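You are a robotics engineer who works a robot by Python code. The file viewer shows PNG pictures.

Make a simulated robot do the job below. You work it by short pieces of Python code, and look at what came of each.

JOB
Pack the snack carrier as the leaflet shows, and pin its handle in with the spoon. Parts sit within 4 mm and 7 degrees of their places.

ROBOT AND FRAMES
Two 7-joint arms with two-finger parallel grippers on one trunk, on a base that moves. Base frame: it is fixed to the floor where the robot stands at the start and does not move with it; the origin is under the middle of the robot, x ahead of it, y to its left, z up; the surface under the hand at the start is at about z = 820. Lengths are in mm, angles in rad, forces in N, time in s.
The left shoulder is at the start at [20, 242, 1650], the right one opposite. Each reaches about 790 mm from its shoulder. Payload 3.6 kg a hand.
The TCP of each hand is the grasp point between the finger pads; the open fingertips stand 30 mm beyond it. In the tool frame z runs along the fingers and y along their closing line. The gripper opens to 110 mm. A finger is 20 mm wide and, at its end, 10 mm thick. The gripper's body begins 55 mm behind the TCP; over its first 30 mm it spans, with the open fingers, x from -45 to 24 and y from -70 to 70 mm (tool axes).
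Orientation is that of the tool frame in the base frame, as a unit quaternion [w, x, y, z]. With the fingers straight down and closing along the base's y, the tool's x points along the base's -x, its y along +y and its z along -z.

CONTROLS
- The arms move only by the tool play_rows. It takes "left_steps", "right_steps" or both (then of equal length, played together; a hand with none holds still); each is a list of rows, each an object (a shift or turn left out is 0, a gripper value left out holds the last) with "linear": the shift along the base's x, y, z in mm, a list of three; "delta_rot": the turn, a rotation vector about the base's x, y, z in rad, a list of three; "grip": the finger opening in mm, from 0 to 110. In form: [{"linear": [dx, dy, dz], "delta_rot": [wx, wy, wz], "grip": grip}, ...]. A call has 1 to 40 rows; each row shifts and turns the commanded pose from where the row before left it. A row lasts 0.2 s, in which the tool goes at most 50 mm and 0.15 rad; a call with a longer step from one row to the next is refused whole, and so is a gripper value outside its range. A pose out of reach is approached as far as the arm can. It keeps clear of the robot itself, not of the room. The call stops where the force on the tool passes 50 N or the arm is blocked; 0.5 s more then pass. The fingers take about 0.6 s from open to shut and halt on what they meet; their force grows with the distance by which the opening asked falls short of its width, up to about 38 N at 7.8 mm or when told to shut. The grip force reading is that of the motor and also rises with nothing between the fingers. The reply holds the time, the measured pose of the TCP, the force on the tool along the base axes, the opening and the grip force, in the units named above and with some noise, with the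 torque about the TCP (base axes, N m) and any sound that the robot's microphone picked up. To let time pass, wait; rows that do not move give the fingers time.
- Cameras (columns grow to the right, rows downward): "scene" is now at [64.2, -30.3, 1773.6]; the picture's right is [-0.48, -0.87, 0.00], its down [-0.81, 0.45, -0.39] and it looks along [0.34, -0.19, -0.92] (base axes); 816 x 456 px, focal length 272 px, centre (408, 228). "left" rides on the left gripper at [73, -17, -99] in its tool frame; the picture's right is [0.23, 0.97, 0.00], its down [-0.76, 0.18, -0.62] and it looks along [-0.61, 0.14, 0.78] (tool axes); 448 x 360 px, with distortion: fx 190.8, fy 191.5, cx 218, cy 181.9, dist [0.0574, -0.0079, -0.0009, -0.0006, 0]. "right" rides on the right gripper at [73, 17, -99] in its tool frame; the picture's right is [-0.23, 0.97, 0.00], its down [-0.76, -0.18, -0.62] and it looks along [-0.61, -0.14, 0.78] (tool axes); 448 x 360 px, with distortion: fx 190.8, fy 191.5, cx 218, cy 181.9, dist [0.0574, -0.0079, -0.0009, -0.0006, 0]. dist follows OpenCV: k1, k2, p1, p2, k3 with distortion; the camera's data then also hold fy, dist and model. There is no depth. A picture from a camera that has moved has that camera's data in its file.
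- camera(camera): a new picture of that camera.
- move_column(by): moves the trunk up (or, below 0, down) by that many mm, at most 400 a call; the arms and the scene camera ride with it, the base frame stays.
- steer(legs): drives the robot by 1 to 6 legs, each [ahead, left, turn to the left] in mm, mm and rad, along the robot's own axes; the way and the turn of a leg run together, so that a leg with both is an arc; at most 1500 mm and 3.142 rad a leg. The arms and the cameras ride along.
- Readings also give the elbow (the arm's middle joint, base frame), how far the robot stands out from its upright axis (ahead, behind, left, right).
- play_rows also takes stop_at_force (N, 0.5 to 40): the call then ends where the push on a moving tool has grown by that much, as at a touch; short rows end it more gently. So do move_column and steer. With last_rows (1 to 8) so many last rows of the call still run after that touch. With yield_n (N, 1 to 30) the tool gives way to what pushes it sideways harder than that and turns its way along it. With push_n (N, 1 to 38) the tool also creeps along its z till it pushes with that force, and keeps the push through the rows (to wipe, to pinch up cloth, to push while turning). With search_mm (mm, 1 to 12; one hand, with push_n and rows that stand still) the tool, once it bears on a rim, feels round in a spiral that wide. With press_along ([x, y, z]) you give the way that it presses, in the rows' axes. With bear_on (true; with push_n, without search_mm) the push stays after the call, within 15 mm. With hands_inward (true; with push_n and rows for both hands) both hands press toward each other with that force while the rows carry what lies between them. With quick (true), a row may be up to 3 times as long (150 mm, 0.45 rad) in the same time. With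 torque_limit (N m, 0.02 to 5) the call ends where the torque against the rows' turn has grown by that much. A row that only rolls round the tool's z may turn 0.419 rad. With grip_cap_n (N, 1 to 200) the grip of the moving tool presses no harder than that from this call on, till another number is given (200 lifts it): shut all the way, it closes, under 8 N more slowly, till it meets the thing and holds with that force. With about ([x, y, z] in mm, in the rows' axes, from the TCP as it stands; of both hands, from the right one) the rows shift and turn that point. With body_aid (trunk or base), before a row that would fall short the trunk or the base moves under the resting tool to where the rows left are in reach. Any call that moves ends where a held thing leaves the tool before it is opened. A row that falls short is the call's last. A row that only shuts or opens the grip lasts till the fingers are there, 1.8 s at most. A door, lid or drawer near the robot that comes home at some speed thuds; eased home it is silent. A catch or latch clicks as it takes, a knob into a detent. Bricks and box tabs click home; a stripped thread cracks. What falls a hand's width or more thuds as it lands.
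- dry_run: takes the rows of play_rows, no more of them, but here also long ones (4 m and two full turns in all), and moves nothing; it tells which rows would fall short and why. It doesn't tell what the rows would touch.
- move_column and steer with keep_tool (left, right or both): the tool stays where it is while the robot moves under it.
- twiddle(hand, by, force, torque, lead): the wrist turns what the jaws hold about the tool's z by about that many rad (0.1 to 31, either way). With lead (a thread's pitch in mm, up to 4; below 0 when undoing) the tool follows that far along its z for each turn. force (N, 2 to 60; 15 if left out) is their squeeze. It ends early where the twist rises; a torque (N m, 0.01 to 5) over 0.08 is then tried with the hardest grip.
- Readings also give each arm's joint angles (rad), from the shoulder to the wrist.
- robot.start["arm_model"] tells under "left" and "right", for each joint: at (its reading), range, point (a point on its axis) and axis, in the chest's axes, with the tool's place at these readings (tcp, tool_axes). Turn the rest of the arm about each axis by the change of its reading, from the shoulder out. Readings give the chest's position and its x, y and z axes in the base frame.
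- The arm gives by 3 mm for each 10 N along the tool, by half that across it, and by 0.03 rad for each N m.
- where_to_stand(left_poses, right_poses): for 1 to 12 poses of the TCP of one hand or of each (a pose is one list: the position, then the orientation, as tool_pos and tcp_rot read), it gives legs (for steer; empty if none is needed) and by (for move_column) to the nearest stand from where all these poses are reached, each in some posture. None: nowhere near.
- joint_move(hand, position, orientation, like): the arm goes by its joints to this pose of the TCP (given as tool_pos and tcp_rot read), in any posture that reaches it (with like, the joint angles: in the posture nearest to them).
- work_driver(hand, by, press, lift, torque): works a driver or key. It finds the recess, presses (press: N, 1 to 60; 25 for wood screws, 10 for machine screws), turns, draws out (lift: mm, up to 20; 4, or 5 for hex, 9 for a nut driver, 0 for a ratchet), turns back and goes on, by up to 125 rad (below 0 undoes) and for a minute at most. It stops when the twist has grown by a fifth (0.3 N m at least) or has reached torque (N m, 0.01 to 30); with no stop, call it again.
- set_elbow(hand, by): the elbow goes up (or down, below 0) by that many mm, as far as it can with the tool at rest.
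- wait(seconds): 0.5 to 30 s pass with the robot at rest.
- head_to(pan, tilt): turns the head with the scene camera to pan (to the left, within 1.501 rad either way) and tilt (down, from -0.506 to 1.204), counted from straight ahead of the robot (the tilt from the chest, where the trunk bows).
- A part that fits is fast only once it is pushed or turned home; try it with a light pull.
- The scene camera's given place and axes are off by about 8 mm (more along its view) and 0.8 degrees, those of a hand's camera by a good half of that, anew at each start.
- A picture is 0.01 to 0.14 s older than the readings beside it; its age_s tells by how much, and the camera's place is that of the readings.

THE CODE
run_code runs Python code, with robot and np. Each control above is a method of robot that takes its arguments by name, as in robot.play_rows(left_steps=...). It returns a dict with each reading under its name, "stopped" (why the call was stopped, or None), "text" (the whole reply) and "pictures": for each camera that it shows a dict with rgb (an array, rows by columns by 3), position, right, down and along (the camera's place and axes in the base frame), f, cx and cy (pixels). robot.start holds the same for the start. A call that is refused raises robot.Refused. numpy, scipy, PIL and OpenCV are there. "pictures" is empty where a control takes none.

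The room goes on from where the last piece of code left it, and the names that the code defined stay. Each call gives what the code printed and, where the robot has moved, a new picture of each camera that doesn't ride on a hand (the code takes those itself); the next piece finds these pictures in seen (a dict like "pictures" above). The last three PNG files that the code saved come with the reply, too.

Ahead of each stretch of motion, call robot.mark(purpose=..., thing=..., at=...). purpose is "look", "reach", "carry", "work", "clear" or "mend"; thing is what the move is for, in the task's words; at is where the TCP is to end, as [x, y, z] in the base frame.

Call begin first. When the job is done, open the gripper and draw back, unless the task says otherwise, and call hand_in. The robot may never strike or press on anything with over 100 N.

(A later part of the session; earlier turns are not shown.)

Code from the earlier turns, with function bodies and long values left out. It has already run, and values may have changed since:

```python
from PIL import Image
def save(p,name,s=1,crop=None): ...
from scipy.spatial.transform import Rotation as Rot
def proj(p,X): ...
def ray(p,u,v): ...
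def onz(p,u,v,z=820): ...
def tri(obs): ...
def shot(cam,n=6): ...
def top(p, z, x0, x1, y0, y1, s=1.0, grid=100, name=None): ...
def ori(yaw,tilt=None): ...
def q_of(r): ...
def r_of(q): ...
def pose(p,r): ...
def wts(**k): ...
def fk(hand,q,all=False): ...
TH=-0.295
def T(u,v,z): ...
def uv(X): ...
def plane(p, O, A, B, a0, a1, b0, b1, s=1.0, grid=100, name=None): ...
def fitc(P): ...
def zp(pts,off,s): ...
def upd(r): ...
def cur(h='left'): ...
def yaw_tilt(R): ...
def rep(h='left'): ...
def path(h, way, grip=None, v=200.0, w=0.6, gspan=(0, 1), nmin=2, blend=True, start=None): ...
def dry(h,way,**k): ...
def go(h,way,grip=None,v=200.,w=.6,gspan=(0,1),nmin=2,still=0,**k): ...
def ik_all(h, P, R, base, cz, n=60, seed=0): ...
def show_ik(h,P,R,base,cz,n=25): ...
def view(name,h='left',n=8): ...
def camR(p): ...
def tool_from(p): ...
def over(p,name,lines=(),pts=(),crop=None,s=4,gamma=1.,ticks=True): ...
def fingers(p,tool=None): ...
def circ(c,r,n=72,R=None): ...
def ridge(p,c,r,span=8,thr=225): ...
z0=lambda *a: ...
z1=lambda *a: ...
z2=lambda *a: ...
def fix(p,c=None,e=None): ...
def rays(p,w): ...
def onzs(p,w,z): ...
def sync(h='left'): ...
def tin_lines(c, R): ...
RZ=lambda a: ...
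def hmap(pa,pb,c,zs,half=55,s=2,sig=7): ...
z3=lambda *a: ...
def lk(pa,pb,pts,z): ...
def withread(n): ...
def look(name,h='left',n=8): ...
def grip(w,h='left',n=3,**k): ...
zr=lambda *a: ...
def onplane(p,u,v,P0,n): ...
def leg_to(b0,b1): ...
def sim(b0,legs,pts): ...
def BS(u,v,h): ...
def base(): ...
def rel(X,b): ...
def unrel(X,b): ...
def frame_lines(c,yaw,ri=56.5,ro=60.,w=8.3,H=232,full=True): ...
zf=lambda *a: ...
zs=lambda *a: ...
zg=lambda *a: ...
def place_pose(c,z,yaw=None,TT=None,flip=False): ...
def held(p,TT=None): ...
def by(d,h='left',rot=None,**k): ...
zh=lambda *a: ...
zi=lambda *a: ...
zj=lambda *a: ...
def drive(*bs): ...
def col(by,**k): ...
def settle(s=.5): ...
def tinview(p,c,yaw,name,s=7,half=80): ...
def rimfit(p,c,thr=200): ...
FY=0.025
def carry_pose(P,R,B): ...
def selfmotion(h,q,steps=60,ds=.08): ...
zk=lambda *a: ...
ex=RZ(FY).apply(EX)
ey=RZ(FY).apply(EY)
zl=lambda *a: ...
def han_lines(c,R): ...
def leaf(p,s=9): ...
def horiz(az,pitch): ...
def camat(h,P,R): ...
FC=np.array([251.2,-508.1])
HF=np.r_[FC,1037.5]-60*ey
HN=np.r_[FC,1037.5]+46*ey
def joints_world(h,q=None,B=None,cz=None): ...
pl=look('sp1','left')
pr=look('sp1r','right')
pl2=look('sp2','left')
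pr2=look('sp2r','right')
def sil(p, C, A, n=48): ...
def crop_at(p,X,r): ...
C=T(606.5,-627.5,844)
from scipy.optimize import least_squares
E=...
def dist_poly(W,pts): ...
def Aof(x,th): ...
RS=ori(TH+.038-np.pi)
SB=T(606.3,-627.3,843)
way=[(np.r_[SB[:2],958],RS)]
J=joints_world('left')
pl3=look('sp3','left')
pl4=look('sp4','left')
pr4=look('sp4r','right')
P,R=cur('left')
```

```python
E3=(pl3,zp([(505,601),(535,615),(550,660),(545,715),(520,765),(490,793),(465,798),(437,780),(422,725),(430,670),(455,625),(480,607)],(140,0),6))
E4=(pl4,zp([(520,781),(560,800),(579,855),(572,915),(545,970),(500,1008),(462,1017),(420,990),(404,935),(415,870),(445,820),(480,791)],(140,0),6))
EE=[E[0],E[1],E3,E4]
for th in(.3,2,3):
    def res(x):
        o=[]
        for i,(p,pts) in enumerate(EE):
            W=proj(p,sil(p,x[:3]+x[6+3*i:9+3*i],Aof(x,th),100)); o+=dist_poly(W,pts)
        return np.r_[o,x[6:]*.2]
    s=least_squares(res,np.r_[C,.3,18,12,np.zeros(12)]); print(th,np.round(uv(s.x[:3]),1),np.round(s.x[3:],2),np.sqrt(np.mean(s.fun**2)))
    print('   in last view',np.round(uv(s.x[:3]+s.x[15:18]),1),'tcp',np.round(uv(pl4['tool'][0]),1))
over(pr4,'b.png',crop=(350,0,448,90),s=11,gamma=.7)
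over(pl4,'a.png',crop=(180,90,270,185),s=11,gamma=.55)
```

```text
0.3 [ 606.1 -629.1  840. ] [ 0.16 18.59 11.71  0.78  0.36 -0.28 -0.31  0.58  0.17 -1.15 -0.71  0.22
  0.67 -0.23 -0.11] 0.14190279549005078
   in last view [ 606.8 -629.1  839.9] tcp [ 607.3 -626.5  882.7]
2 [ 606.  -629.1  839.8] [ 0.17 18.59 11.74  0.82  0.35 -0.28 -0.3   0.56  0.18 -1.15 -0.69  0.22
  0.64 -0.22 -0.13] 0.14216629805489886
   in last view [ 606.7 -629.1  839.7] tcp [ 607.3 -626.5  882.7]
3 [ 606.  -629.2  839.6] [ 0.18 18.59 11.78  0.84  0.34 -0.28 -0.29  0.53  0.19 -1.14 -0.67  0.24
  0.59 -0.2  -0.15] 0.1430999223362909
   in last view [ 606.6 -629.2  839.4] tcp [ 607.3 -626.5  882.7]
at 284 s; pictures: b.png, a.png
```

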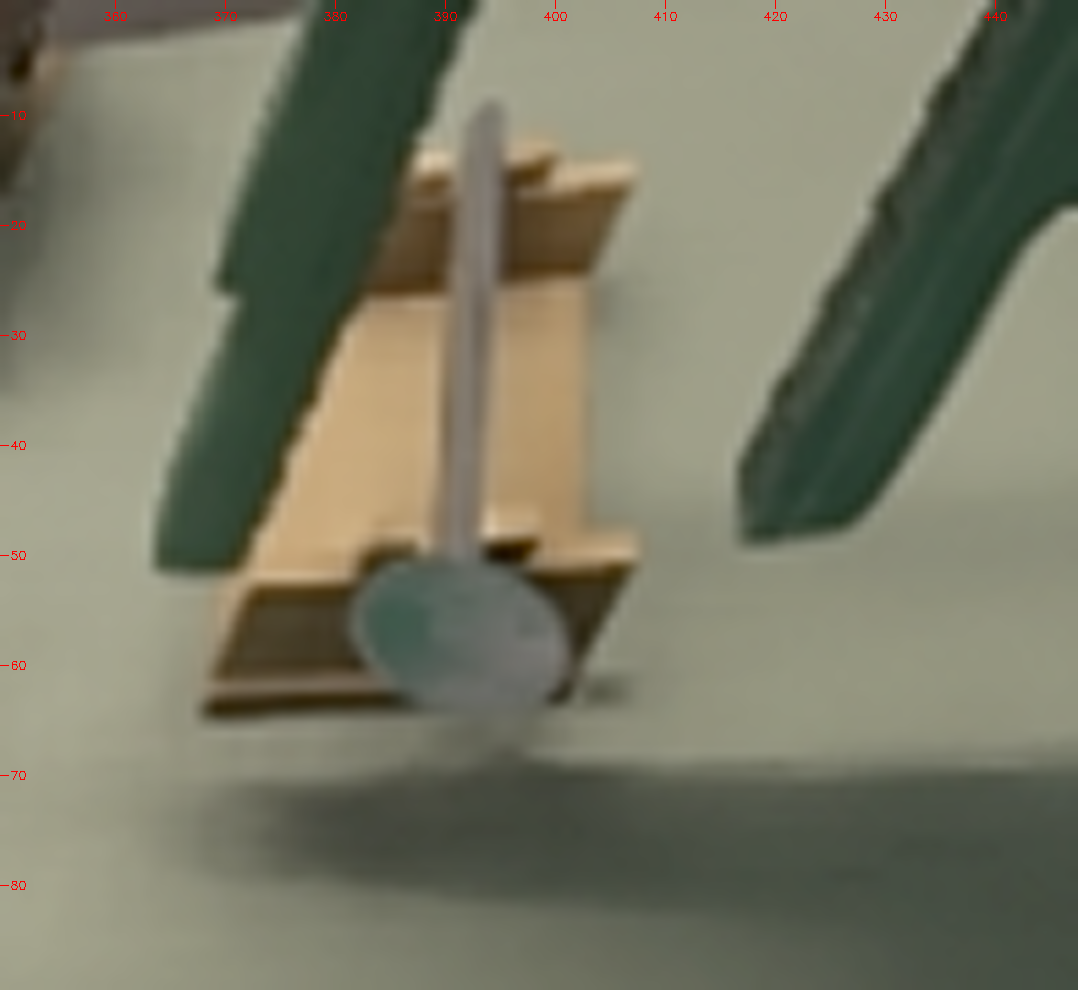

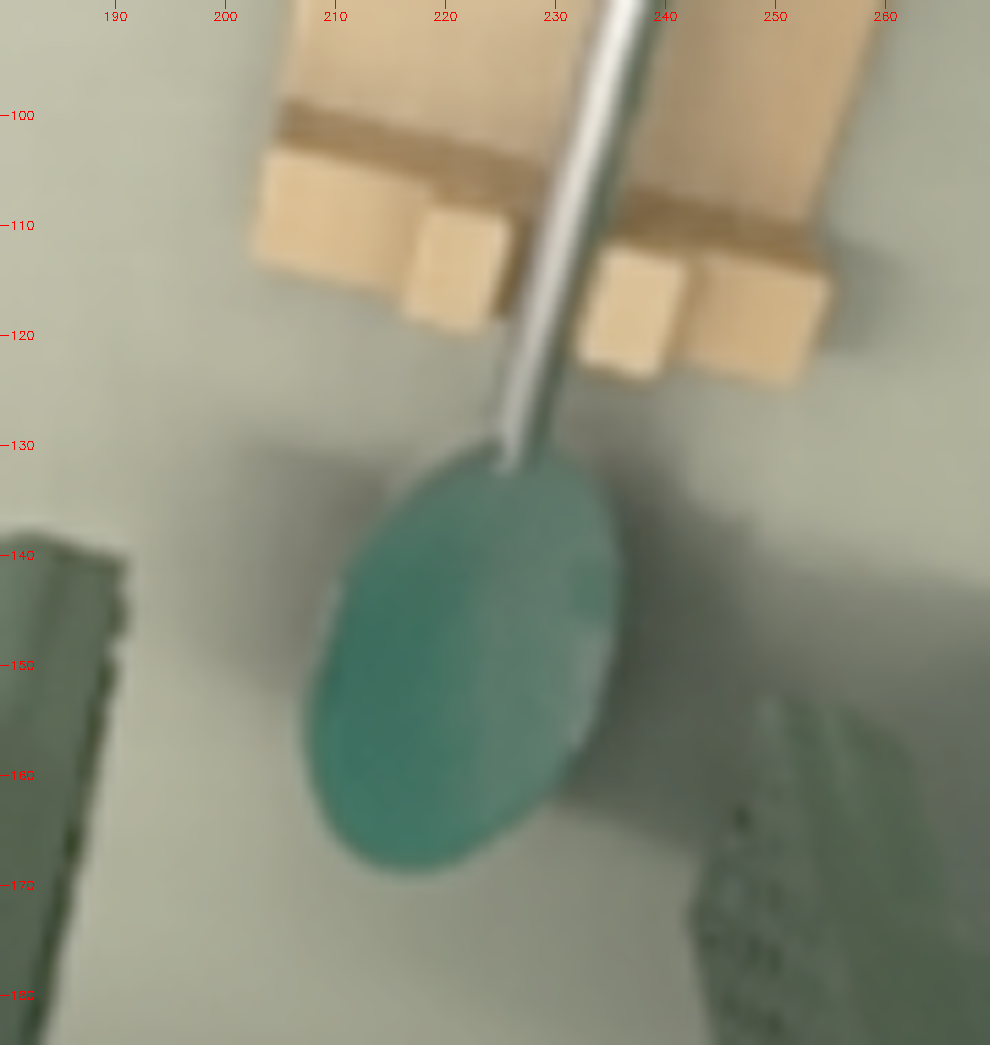

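```python
P,R=cur('left')
r=go('left',[(T(606.6,-628.9,861.5),None)],grip=34,v=60,stop_at_force=8)
pl5=look('sp5','left'); P,R=cur('left'); print(uv(P))
over(pl5,'a.png',lines=[[np.r_[P[:2],840]-R.apply([20,0,0]),np.r_[P[:2],840]+R.apply([80,0,0])],[np.r_[P[:2],840]-R.apply([0,17,0]),np.r_[P[:2],840]+R.apply([0,17,0])]],crop=(150,0,300,210),s=6,gamma=.6)
```

```text
stop None | left [396.8, -779.9, 859.6] (2.8869, array([-0.003,  0.006])) F [0.0, -0.7, 0.7] M [-0.01, 0.0, -0.02] w 33.9 0.1
   q [0.752, 0.354, -0.583, 0.682, 1.096, -1.522, -1.494] elbow [345.6, -515.5, 1155.3] base [-22.8, -327.3, -1.396] chest [-22.2, -342.0, 1367.1] t 285.9
   >> left joints allow a turn about the tool's z of: [1.571, -4.712]
   >> stops so far: 1, the hardest at 60 N
[ 606.407 -630.844  859.6  ]
at 286 s; pictures: scene, a.png
```

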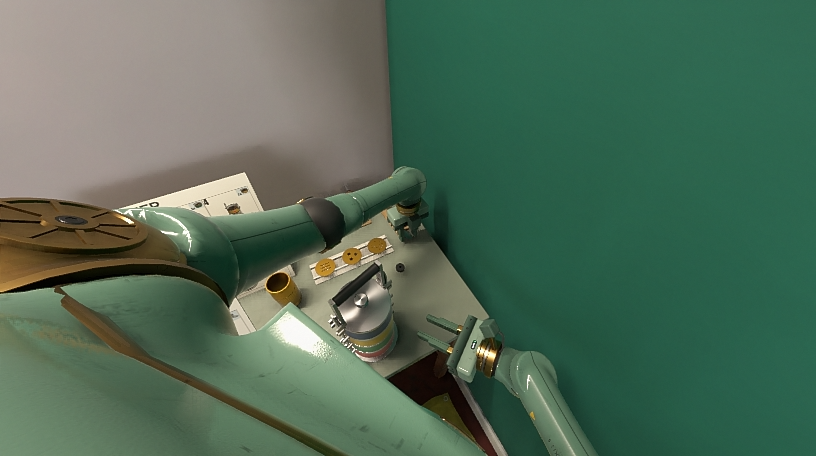

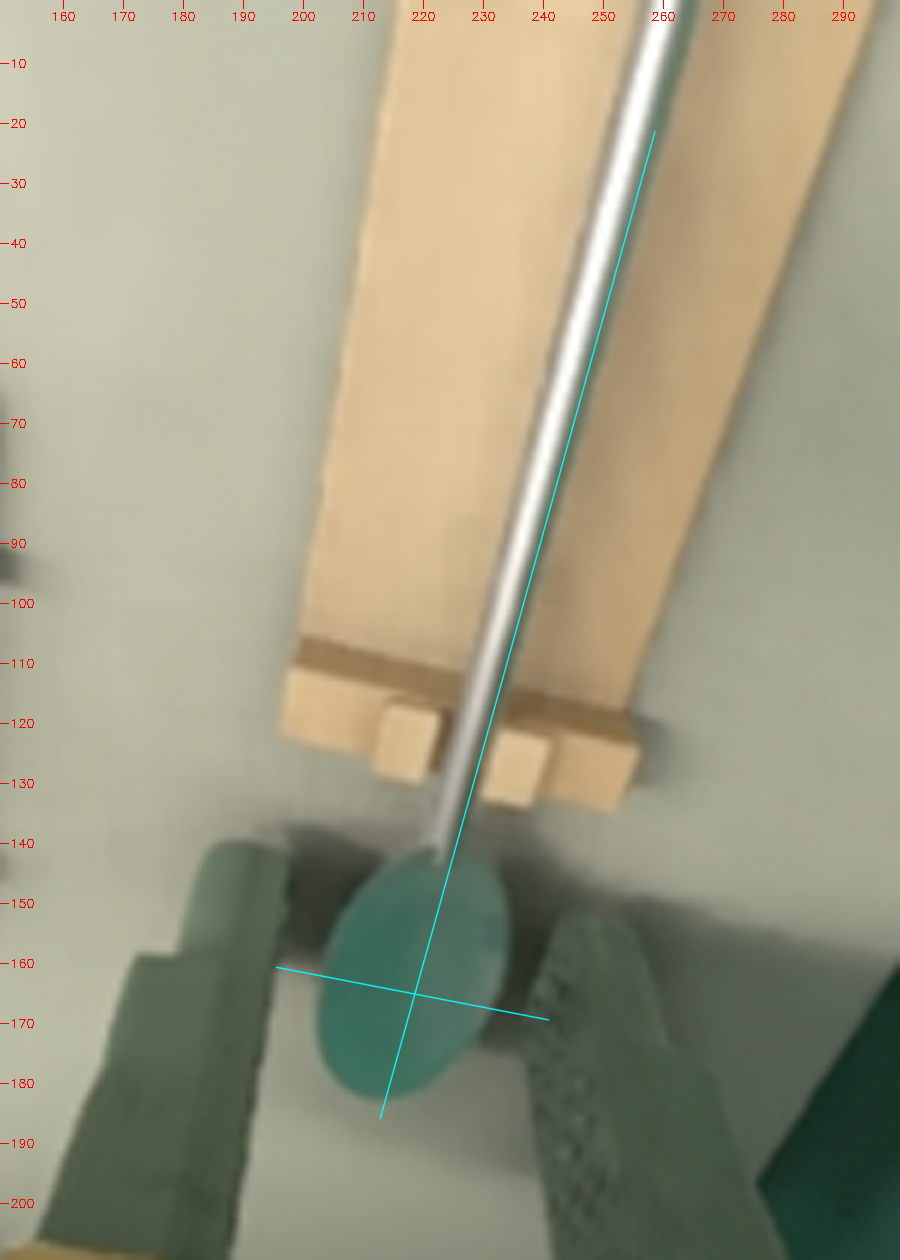

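```python
r=upd(robot.play_rows(left_steps=[{'grip':0}],grip_cap_n=20)); rep('left')
pl6=look('sp6','left'); pr6=look('sp6r','right'); P,R=cur('left'); print(uv(P))
a=over(pl6,'a.png',lines=[[np.r_[P[:2],840]-R.apply([20,0,0]),np.r_[P[:2],840]+R.apply([80,0,0])]],crop=(150,0,300,210),s=6,gamma=.6)
over(pr6,'b.png',crop=(350,0,448,90),s=11,gamma=.7)
```

```text
stop None | left [397.2, -780.2, 859.3] (2.8889, array([-0.006,  0.003])) F [-0.4, 0.0, -0.7] M [0.02, -0.01, 0.01] w 21.5 18.6
   q [0.754, 0.354, -0.579, 0.679, 1.1, -1.517, -1.503] elbow [345.6, -515.5, 1155.3] base [-22.8, -327.3, -1.396] chest [-21.2, -341.8, 1366.7] t 286.7
   >> left joints allow a turn about the tool's z of: [1.571, -4.712]
   >> stops so far: 1, the hardest at 60 N
[ 606.877 -631.015  859.3  ]
at 287 s; pictures: scene, a.png, b.png
```

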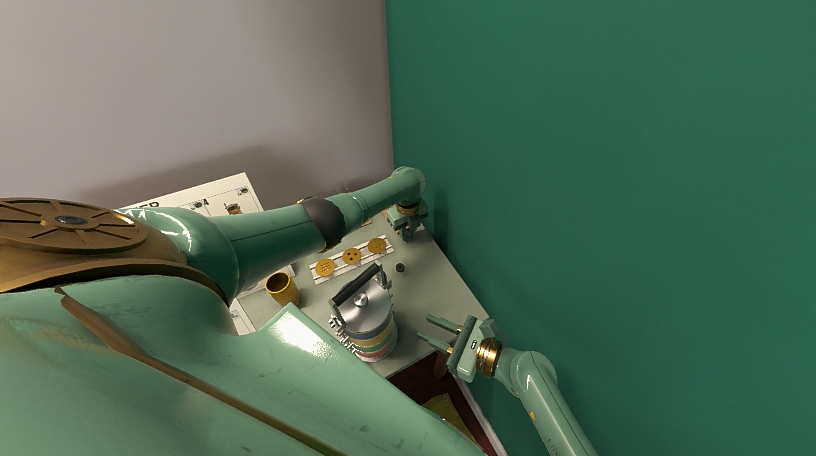

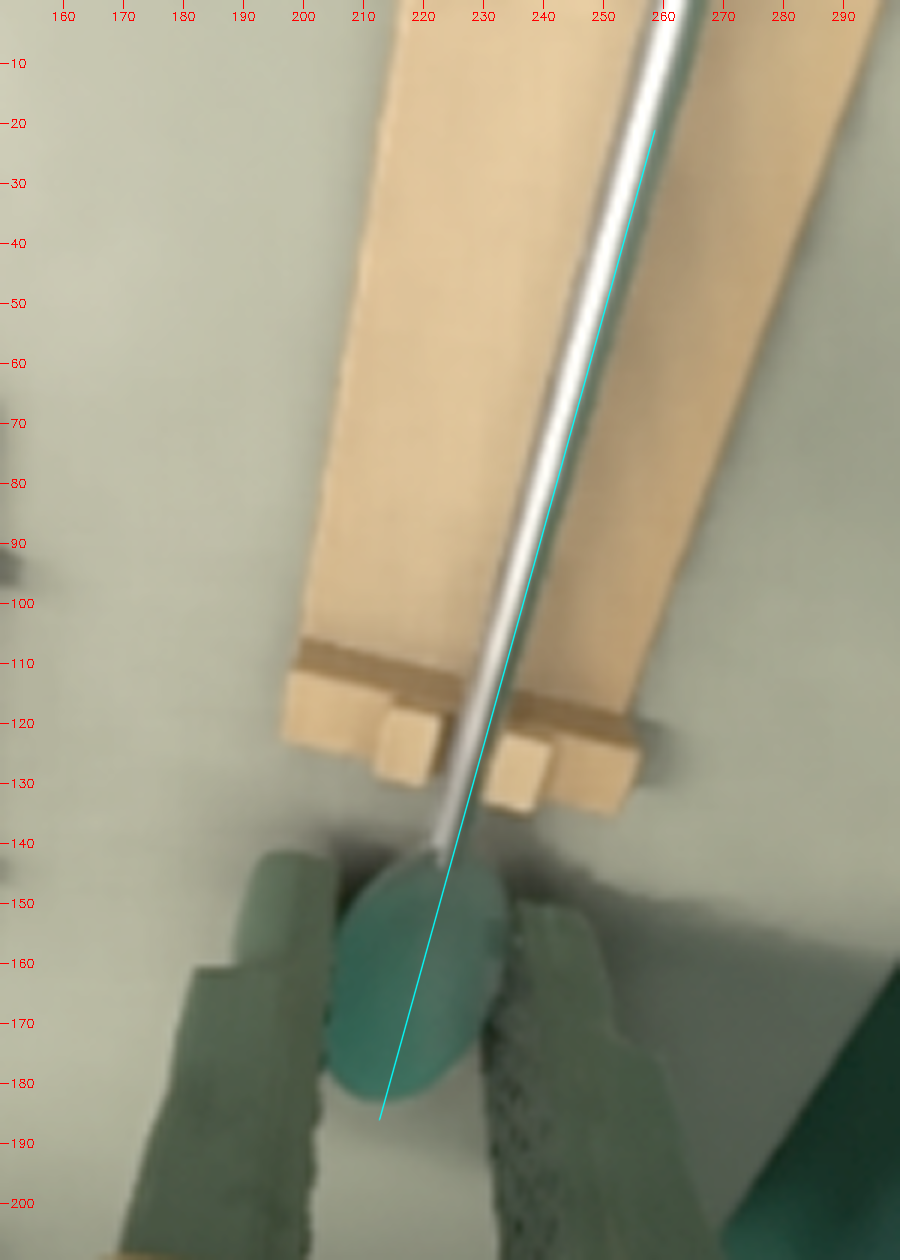

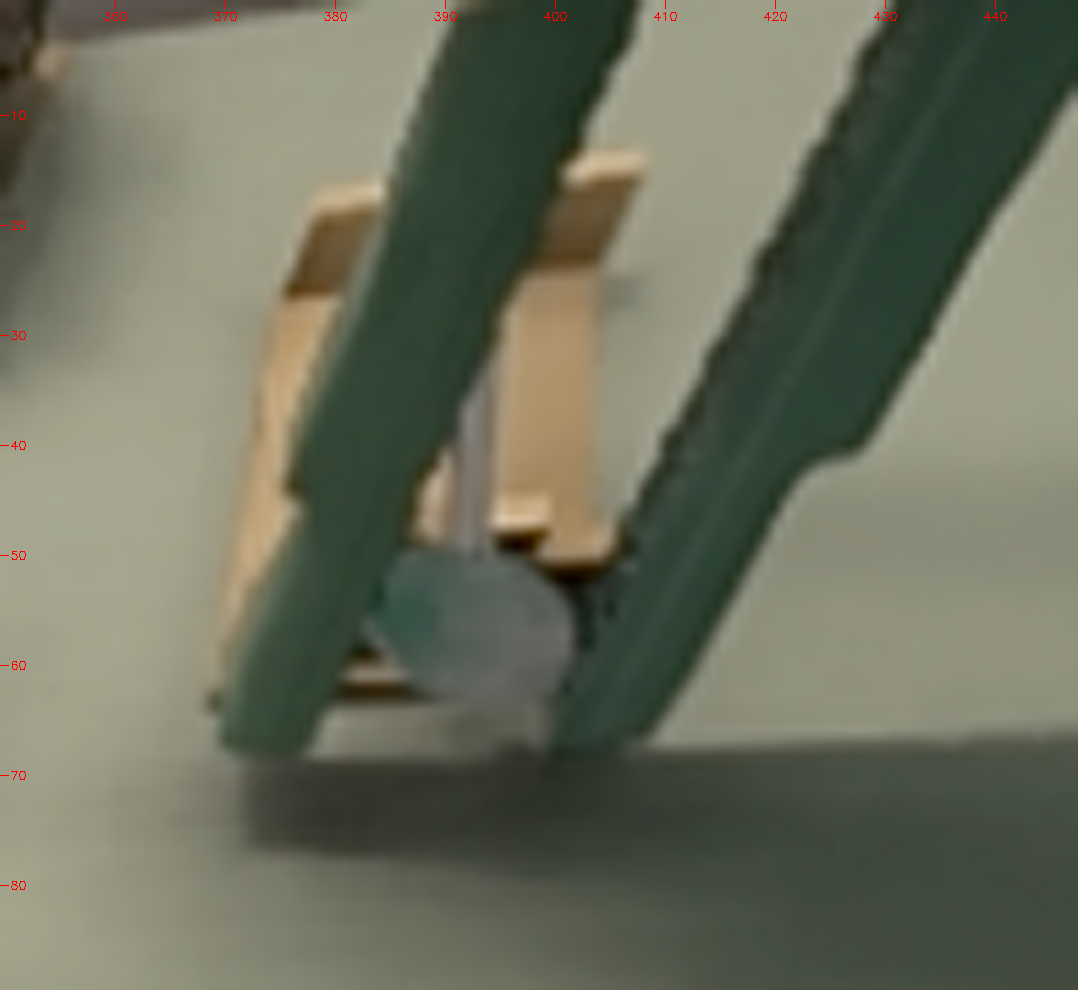

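```python
PF=np.r_[FC,1058.]-90*ey
robot.mark(purpose='carry',thing='spoon',at=[float(a) for a in PF])
r=col(90); rep('right')
pl7=look('sp7','left'); pr7=look('sp7r','right'); ps7=view('sp7s','scene'); P,R=cur('left'); print(uv(P))
over(pl7,'a.png',lines=[[P+R.apply([-20,0,19.3]),P+R.apply([80,0,19.3])]],crop=(150,0,300,210),s=6,gamma=.6)
over(pr7,'b.png',lines=[[P+R.apply([-20,0,19.3]),P+R.apply([170,0,19.3])]],pts=[HF,HN],s=3,gamma=.7)
```

```text
stop None | left [396.0, -778.1, 949.9] (2.8889, array([-0.002, -0.002])) F [-0.5, 0.8, 0.0] M [0.03, 0.05, -0.04] w 21.5 17.8
   q [0.75, 0.274, -0.389, 0.576, 0.92, -1.504, -1.59] elbow [328.6, -522.5, 1250.1] base [-22.8, -327.3, -1.396] chest [-23.0, -334.3, 1458.0] t 288.4
   >> stops so far: 1, the hardest at 60 N
stop None | right [132.4, -595.5, 1000.1] (-2.8817, array([0.939, 0.238])) F [-0.6, 0.3, 0.5] M [-0.02, 0.02, -0.01] w 30.4 0.0
   q [0.246, 0.145, -0.922, 1.234, 2.039, -0.934, 1.644] elbow [-265.3, -484.1, 1161.0] base [-22.8, -327.3, -1.396] chest [-23.0, -334.3, 1458.0] t 288.4
   >> stops so far: 1, the hardest at 60 N
[ 605.118 -629.355  949.9  ]
at 288 s; pictures: scene, a.png, b.png
```

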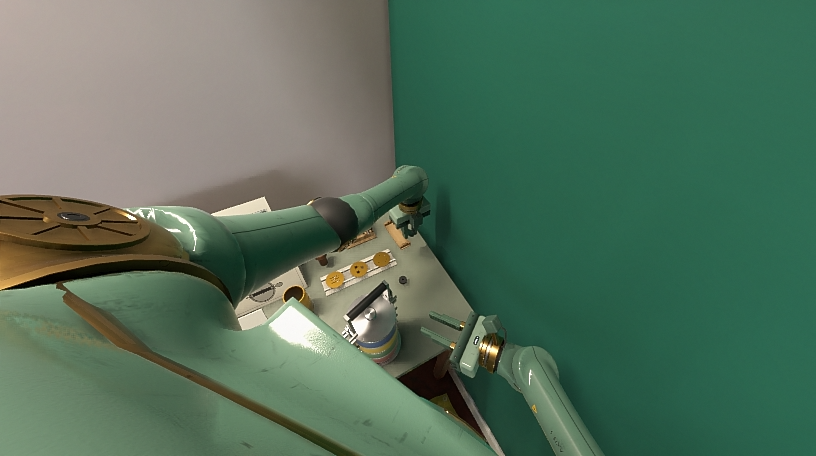

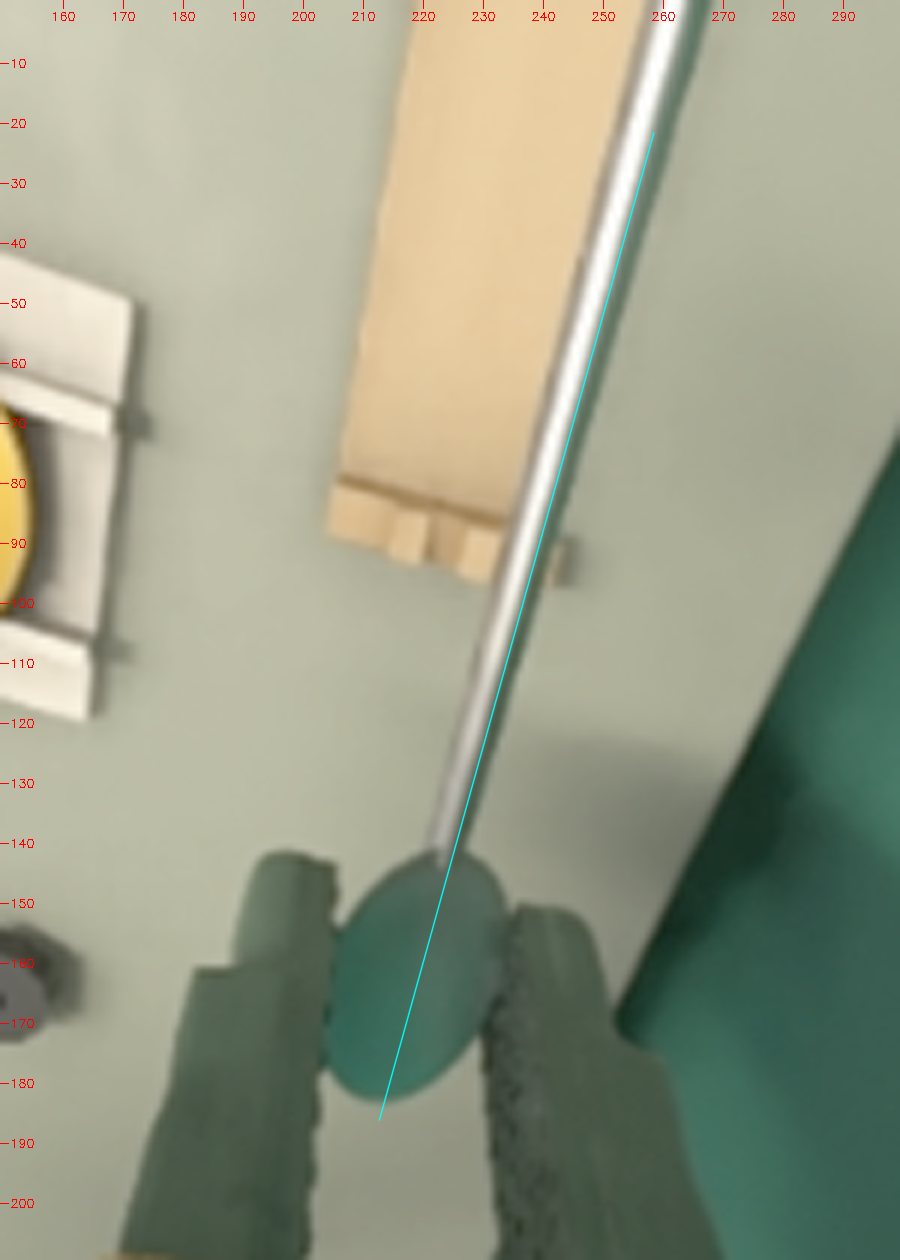

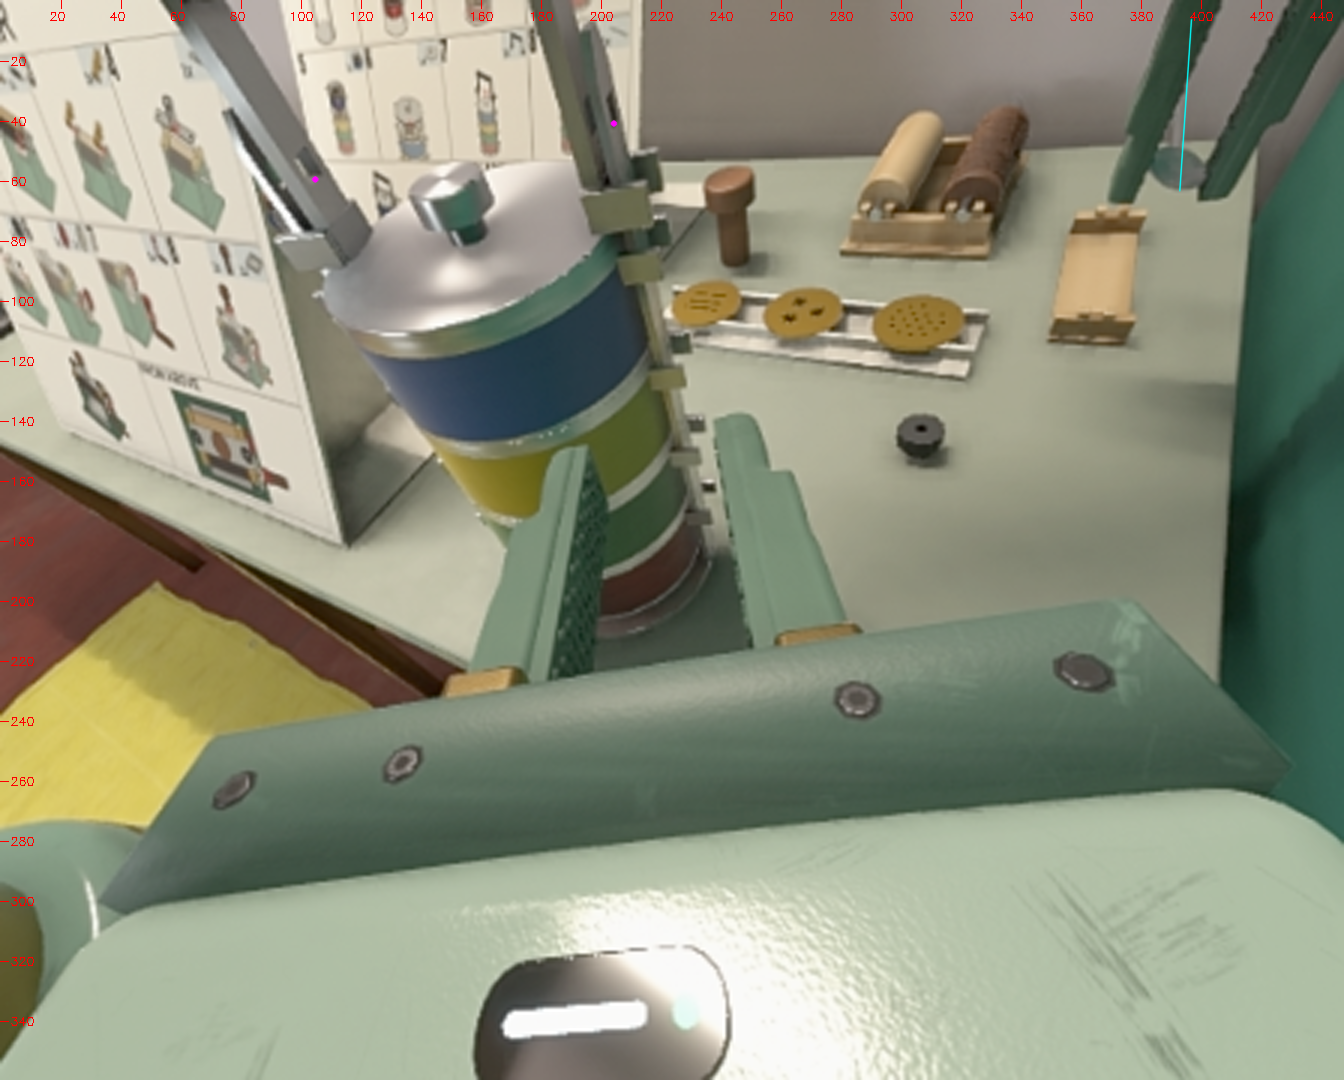

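```python
tipg=T(775,-622,841)
ims=[over(p,None,pts=[],crop=crop_at(p,tipg,9) if proj(p,tipg)[1]>9 else (385,0,403,18),s=24,gamma=.7) for p in (pr,pr2,pr4)]
print([crop_at(p,tipg,9) for p in (pr,pr2,pr4)])
Image.fromarray(np.hstack(ims)).save('a.png')
# wall corner: strongest green/grey edge per row
def corner(p,rows,c0,c1):
    o=[]
    for y in rows:
        a=p['rgb'][y,c0:c1].astype(float); g=(a[:,1]-a[:,0])/(a.sum(1)+1); d=np.diff(g); k=np.argmax(d); o.append((c0+k+.5,y))
    return o
for nm,p,rows,c0,c1 in(('pr',pr,range(50,110,15),375,440),('ps7',ps7,range(10,150,30),370,420)):
    for q in corner(p,rows,c0,c1):
        d=ray(p,*q); o=uv(p['position']); dd=uv(d); print(nm,q,'cam',np.round(o),'v at u=885,900,920:',[round(o[1]+dd[1]/dd[0]*(u-o[0]),1) for u in(885,900,920)])
over(pl,'b.png',lines=frame_lines(FC,FY,57,60,w=8,H=235,full=False),crop=(0,110,170,260),s=7,gamma=.8)
over(ps7,'c.png',crop=(320,150,560,400),s=5,gamma=.8)
```

```text
[(337, 121, 355, 139), (367, 46, 385, 64), (385, -2, 403, 15)]
pr (np.float64(432.5), 50) cam [ 243. -586. 1274.] v at u=885,900,920: [np.float64(-725.2), np.float64(-728.5), np.float64(-732.8)]
pr (np.float64(423.5), 65) cam [ 243. -586. 1274.] v at u=885,900,920: [np.float64(-725.4), np.float64(-728.7), np.float64(-733.0)]
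pr (np.float64(414.5), 80) cam [ 243. -586. 1274.] v at u=885,900,920: [np.float64(-725.6), np.float64(-728.9), np.float64(-733.2)]
pr (np.float64(404.5), 95) cam [ 243. -586. 1274.] v at u=885,900,920: [np.float64(-723.9), np.float64(-727.1), np.float64(-731.4)]
ps7 (np.float64(388.5), 10) cam [ 151. -376. 1599.] v at u=885,900,920: [np.float64(-726.0), np.float64(-733.1), np.float64(-742.7)]
ps7 (np.float64(389.5), 40) cam [ 151. -376. 1599.] v at u=885,900,920: [np.float64(-725.0), np.float64(-732.1), np.float64(-741.6)]
ps7 (np.float64(390.5), 70) cam [ 151. -376. 1599.] v at u=885,900,920: [np.float64(-723.8), np.float64(-730.9), np.float64(-740.4)]
ps7 (np.float64(392.5), 100) cam [ 151. -376. 1599.] v at u=885,900,920: [np.float64(-725.8), np.float64(-732.9), np.float64(-742.5)]
ps7 (np.float64(393.5), 130) cam [ 151. -376. 1599.] v at u=885,900,920: [np.float64(-724.4), np.float64(-731.6), np.float64(-741.1)]
at 288 s; pictures: a.png, b.png, c.png
```

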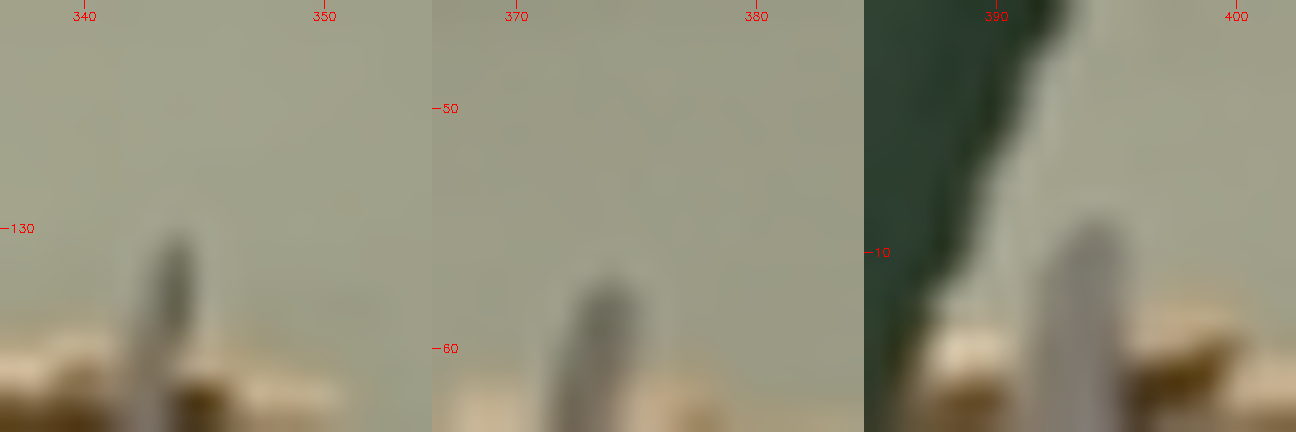

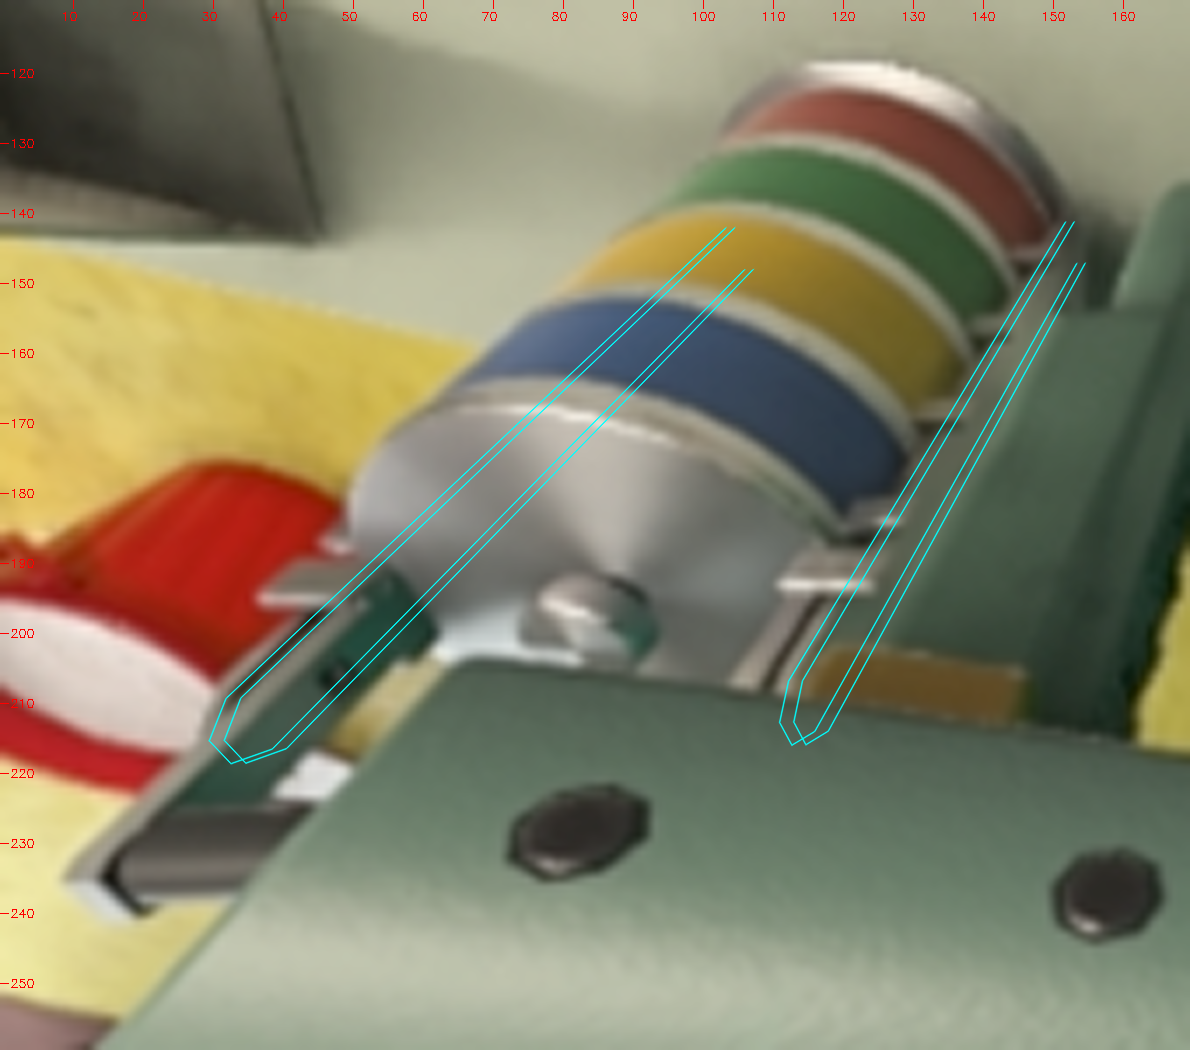

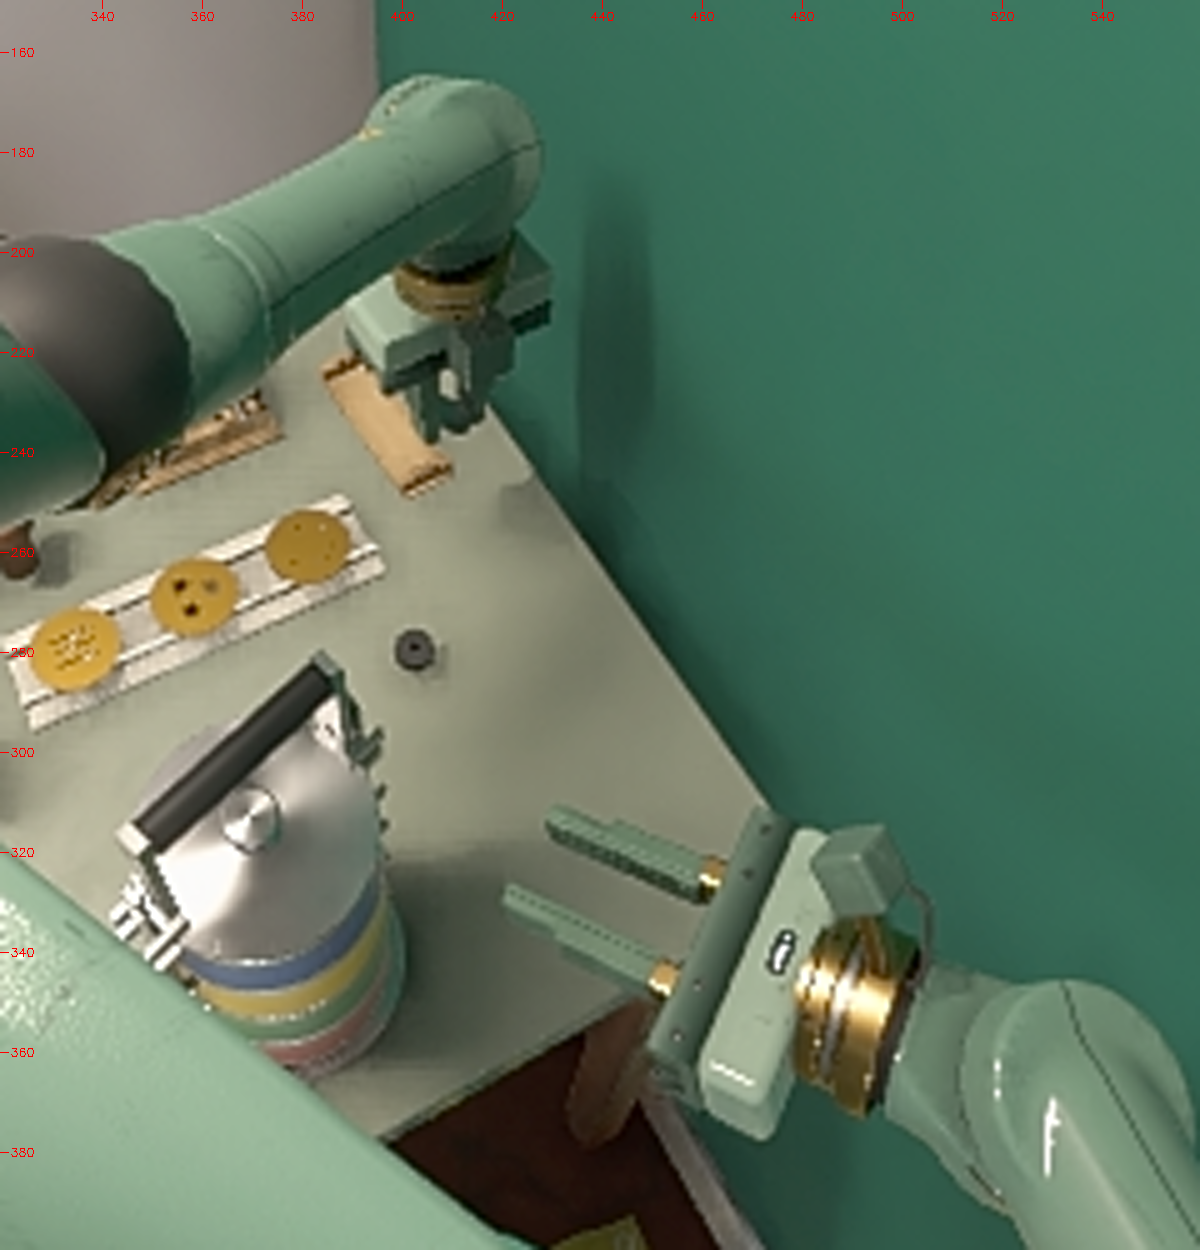

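```python
E5=(pr4,zp([(460,556),(520,570),(560,610),(570,655),(550,700),(500,715),(440,708),(385,675),(352,625),(365,585),(410,562)],(350,0),11))
EE=[E[0],E[1],E3,E4,E[2],E[3],E5]
for th in(.3,2):
    def res(x):
        o=[]
        for i,(p,pts) in enumerate(EE):
            W=proj(p,sil(p,x[:3]+x[6+3*i:9+3*i],Aof(x,th),100)); o+=dist_poly(W,pts)
        return np.r_[o,x[6:18]*.2,x[18:]*.05]
    s=least_squares(res,np.r_[C,.3,18,12,np.zeros(21)]); print(th,np.round(uv(s.x[:3]),1),np.round(s.x[3:6],2),np.round(s.x[18:],1),np.sqrt(np.mean(s.fun**2)))
tips=[zp([(180,232)],(337,121),24)[0],zp([(610-432,280)],(367,46),24)[0],zp([(1098-864,220)],(385,0),24)[0]]
obs=[]
for i,(p,t) in enumerate(zip((pr,pr2,pr4),tips)):
    off=proj(p,s.x[:3]+s.x[18+3*i:21+3*i])-proj(p,s.x[:3]); q=np.array(t)-off; obs.append((p,*q))
    print(off,[np.round(uv(onz(p,*q,z)),1) for z in(840,841)])
X,e=tri(obs); print(uv(X),e)
```

```text
0.3 [ 606.1 -629.1  839.9] [ 0.23 18.7  11.95] [ 3.4  1.8 -0.2  1.1  2.5  0.8 -3.4 -0.2  1. ] 0.19524178007229026
2 [ 606.3 -628.9  840.6] [ 0.24 18.59 11.96] [ 2.9  1.9 -0.5  1.3  2.2 -0.2 -1.5 -1.2 -0.7] 0.19070026880863813
[-1.133 -0.809] [array([ 772.3, -620.4,  840. ]), array([ 771. , -620.3,  841. ])]
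[-1.865 -0.199] [array([ 771.1, -620.8,  840. ]), array([ 769. , -620.7,  841. ])]
[1.139 0.955] [array([ 773.9, -620.3,  840. ]), array([ 770.8, -620.1,  841. ])]
[ 771.471 -620.437  840.413] [array([0. , 0.1]), array([-0.1, -0.3]), array([0.1, 0.2])]
at 288 s; pictures: none, as the robot has not moved
```

```python
print(ex,ey)
TIP=np.array([167.,0,20.])
def oris(alpha,roll):
    d=np.array([np.cos(alpha),np.sin(alpha),0]); return Rot.from_rotvec(roll*d)*ori(alpha-np.pi)
RI=oris(FY+np.pi/2,-.22)
PI=HF+[0,0,.5]-10*ey-RI.apply(TIP); print(PI,uv(PI),RI.apply([1,0,0]))
way=[(T(585,-606,1000),oris(TH+.30,0)),(T(510,-612,1050),oris(TH+1.1,-.08)),(T(468,-634,1057),oris(TH+1.6,-.18)),(PI,RI)]
rows=path('left',way,v=150,w=.5); print(len(rows))
P,R=cur('left')
for x in rows:
    P=P+x['linear']; R=Rot.from_rotvec(x['delta_rot'])*R; t=P+R.apply(TIP)
    print(np.round(uv(P)),'tip',np.round(t),round(np.linalg.norm(t[:2]-FC)),'minv',round(min(uv(P+R.apply(c))[1] for c in([-45,70,-85],[-45,-70,-85],[24,70,-85],[24,-70,-85]))),'wrist',round(uv(P+R.apply([0,0,-190]))[1]))
print(robot.dry_run(left_steps=rows+[{'linear':list(ey*50)}]*3)['text'])
```

```text
[1.    0.025 0.   ] [-0.025  1.     0.   ]
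[ 252.761 -745.135 1057.518] [ 458.483 -639.459 1057.518] [-0.025  1.    -0.   ]
21
[ 602. -626.  957.] tip [ 557. -809.  937.] 430 minv -699 wrist -625
[ 596. -618.  973.] tip [ 556. -788.  953.] 413 minv -695 wrist -618
[ 588. -611.  989.] tip [ 552. -763.  969.] 394 minv -690 wrist -611
[ 580. -608. 1002.] tip [ 545. -741.  982.] 375 minv -688 wrist -607
[ 571. -607. 1009.] tip [ 535. -722.  990.] 356 minv -689 wrist -605
[ 562. -608. 1015.] tip [ 524. -705.  996.] 336 minv -690 wrist -605
[ 553. -609. 1021.] tip [ 510. -688. 1002.] 315 minv -690 wrist -604
[ 544. -609. 1027.] tip [ 496. -671. 1008.] 294 minv -689 wrist -604
[ 536. -610. 1033.] tip [ 480. -655. 1014.] 272 minv -688 wrist -604
[ 527. -611. 1039.] tip [ 462. -640. 1020.] 249 minv -686 wrist -604
[ 518. -612. 1045.] tip [ 444. -626. 1025.] 226 minv -683 wrist -605
[ 509. -613. 1049.] tip [ 424. -614. 1029.] 202 minv -681 wrist -607
[ 501. -617. 1052.] tip [ 404. -605. 1032.] 180 minv -681 wrist -611
[ 493. -621. 1053.] tip [ 382. -597. 1034.] 159 minv -681 wrist -616
[ 485. -625. 1054.] tip [ 360. -591. 1035.] 137 minv -680 wrist -622
[ 477. -629. 1055.] tip [ 337. -586. 1036.] 116 minv -679 wrist -628
[ 470. -633. 1057.] tip [ 315. -583. 1037.] 98 minv -679 wrist -634
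[ 466. -635. 1057.] tip [ 295. -580. 1038.] 84 minv -690 wrist -640
[ 462. -637. 1057.] tip [ 276. -578. 1038.] 74 minv -699 wrist -645
[ 460. -639. 1057.] tip [ 261. -578. 1038.] 70 minv -706 wrist -650
[ 458. -639. 1058.] tip [ 253. -578. 1038.] 70 minv -709 wrist -653
every row is in reach
at 288 s; pictures: scene
```

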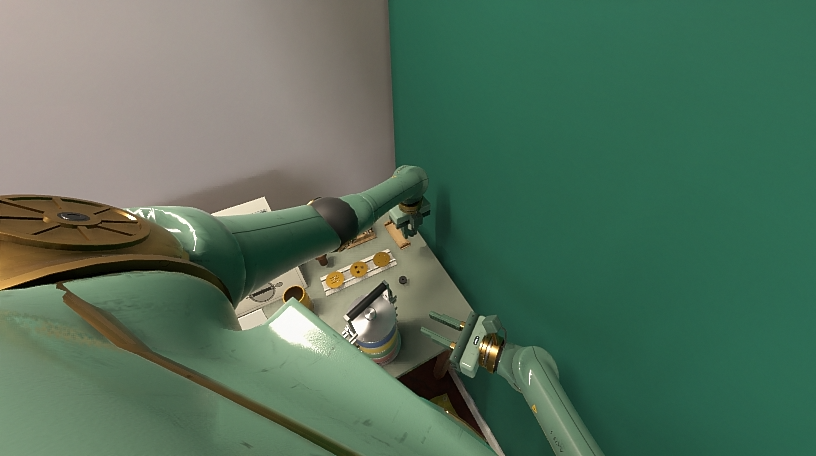

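```python
robot.mark(purpose='carry',thing='spoon',at=[float(a) for a in PI])
r=upd(robot.play_rows(left_steps=rows)); rep('left')
def shots(k):
    global ql,qr,qs
    ql=look(k,'left'); qr=look(k+'r','right',12); qs=view(k+'s','scene',16)
shots('in1')
P,R=cur('left'); print(uv(P),P+R.apply(TIP),R.apply([1,0,0]))
rodl=[[P+R.apply([-18,0,20]),P+R.apply([80,0,20]),P+R.apply(TIP)]]
over(ql,'a.png',lines=[rodl[0][:2]],s=3,gamma=.7)
over(qr,'b.png',lines=rodl,pts=[HF,HN],crop=(50,0,448,160),s=4,gamma=.7)
over(qs,'c.png',crop=(320,200,480,370),s=7,gamma=.8)
```

```text
stop None | left [251.9, -745.4, 1058.6] (-1.5538, array([0.218, 0.003])) F [-0.1, -0.5, -0.9] M [0.02, 0.01, 0.0] w 21.5 17.7
   q [0.41, -0.166, -0.065, 1.466, 0.515, -2.351, 0.74] elbow [189.5, -463.2, 1184.9] base [-22.8, -327.3, -1.396] chest [-24.7, -333.3, 1456.8] t 292.9
   >> left joints allow a turn about the tool's z of: [4.363, -0.175]
   >> stops so far: 1, the hardest at 60 N
[ 457.736 -639.963 1058.6  ] [ 253.414 -578.359 1039.004] [-0.017  1.    -0.   ]
at 293 s; pictures: scene, a.png, b.png, c.png
```

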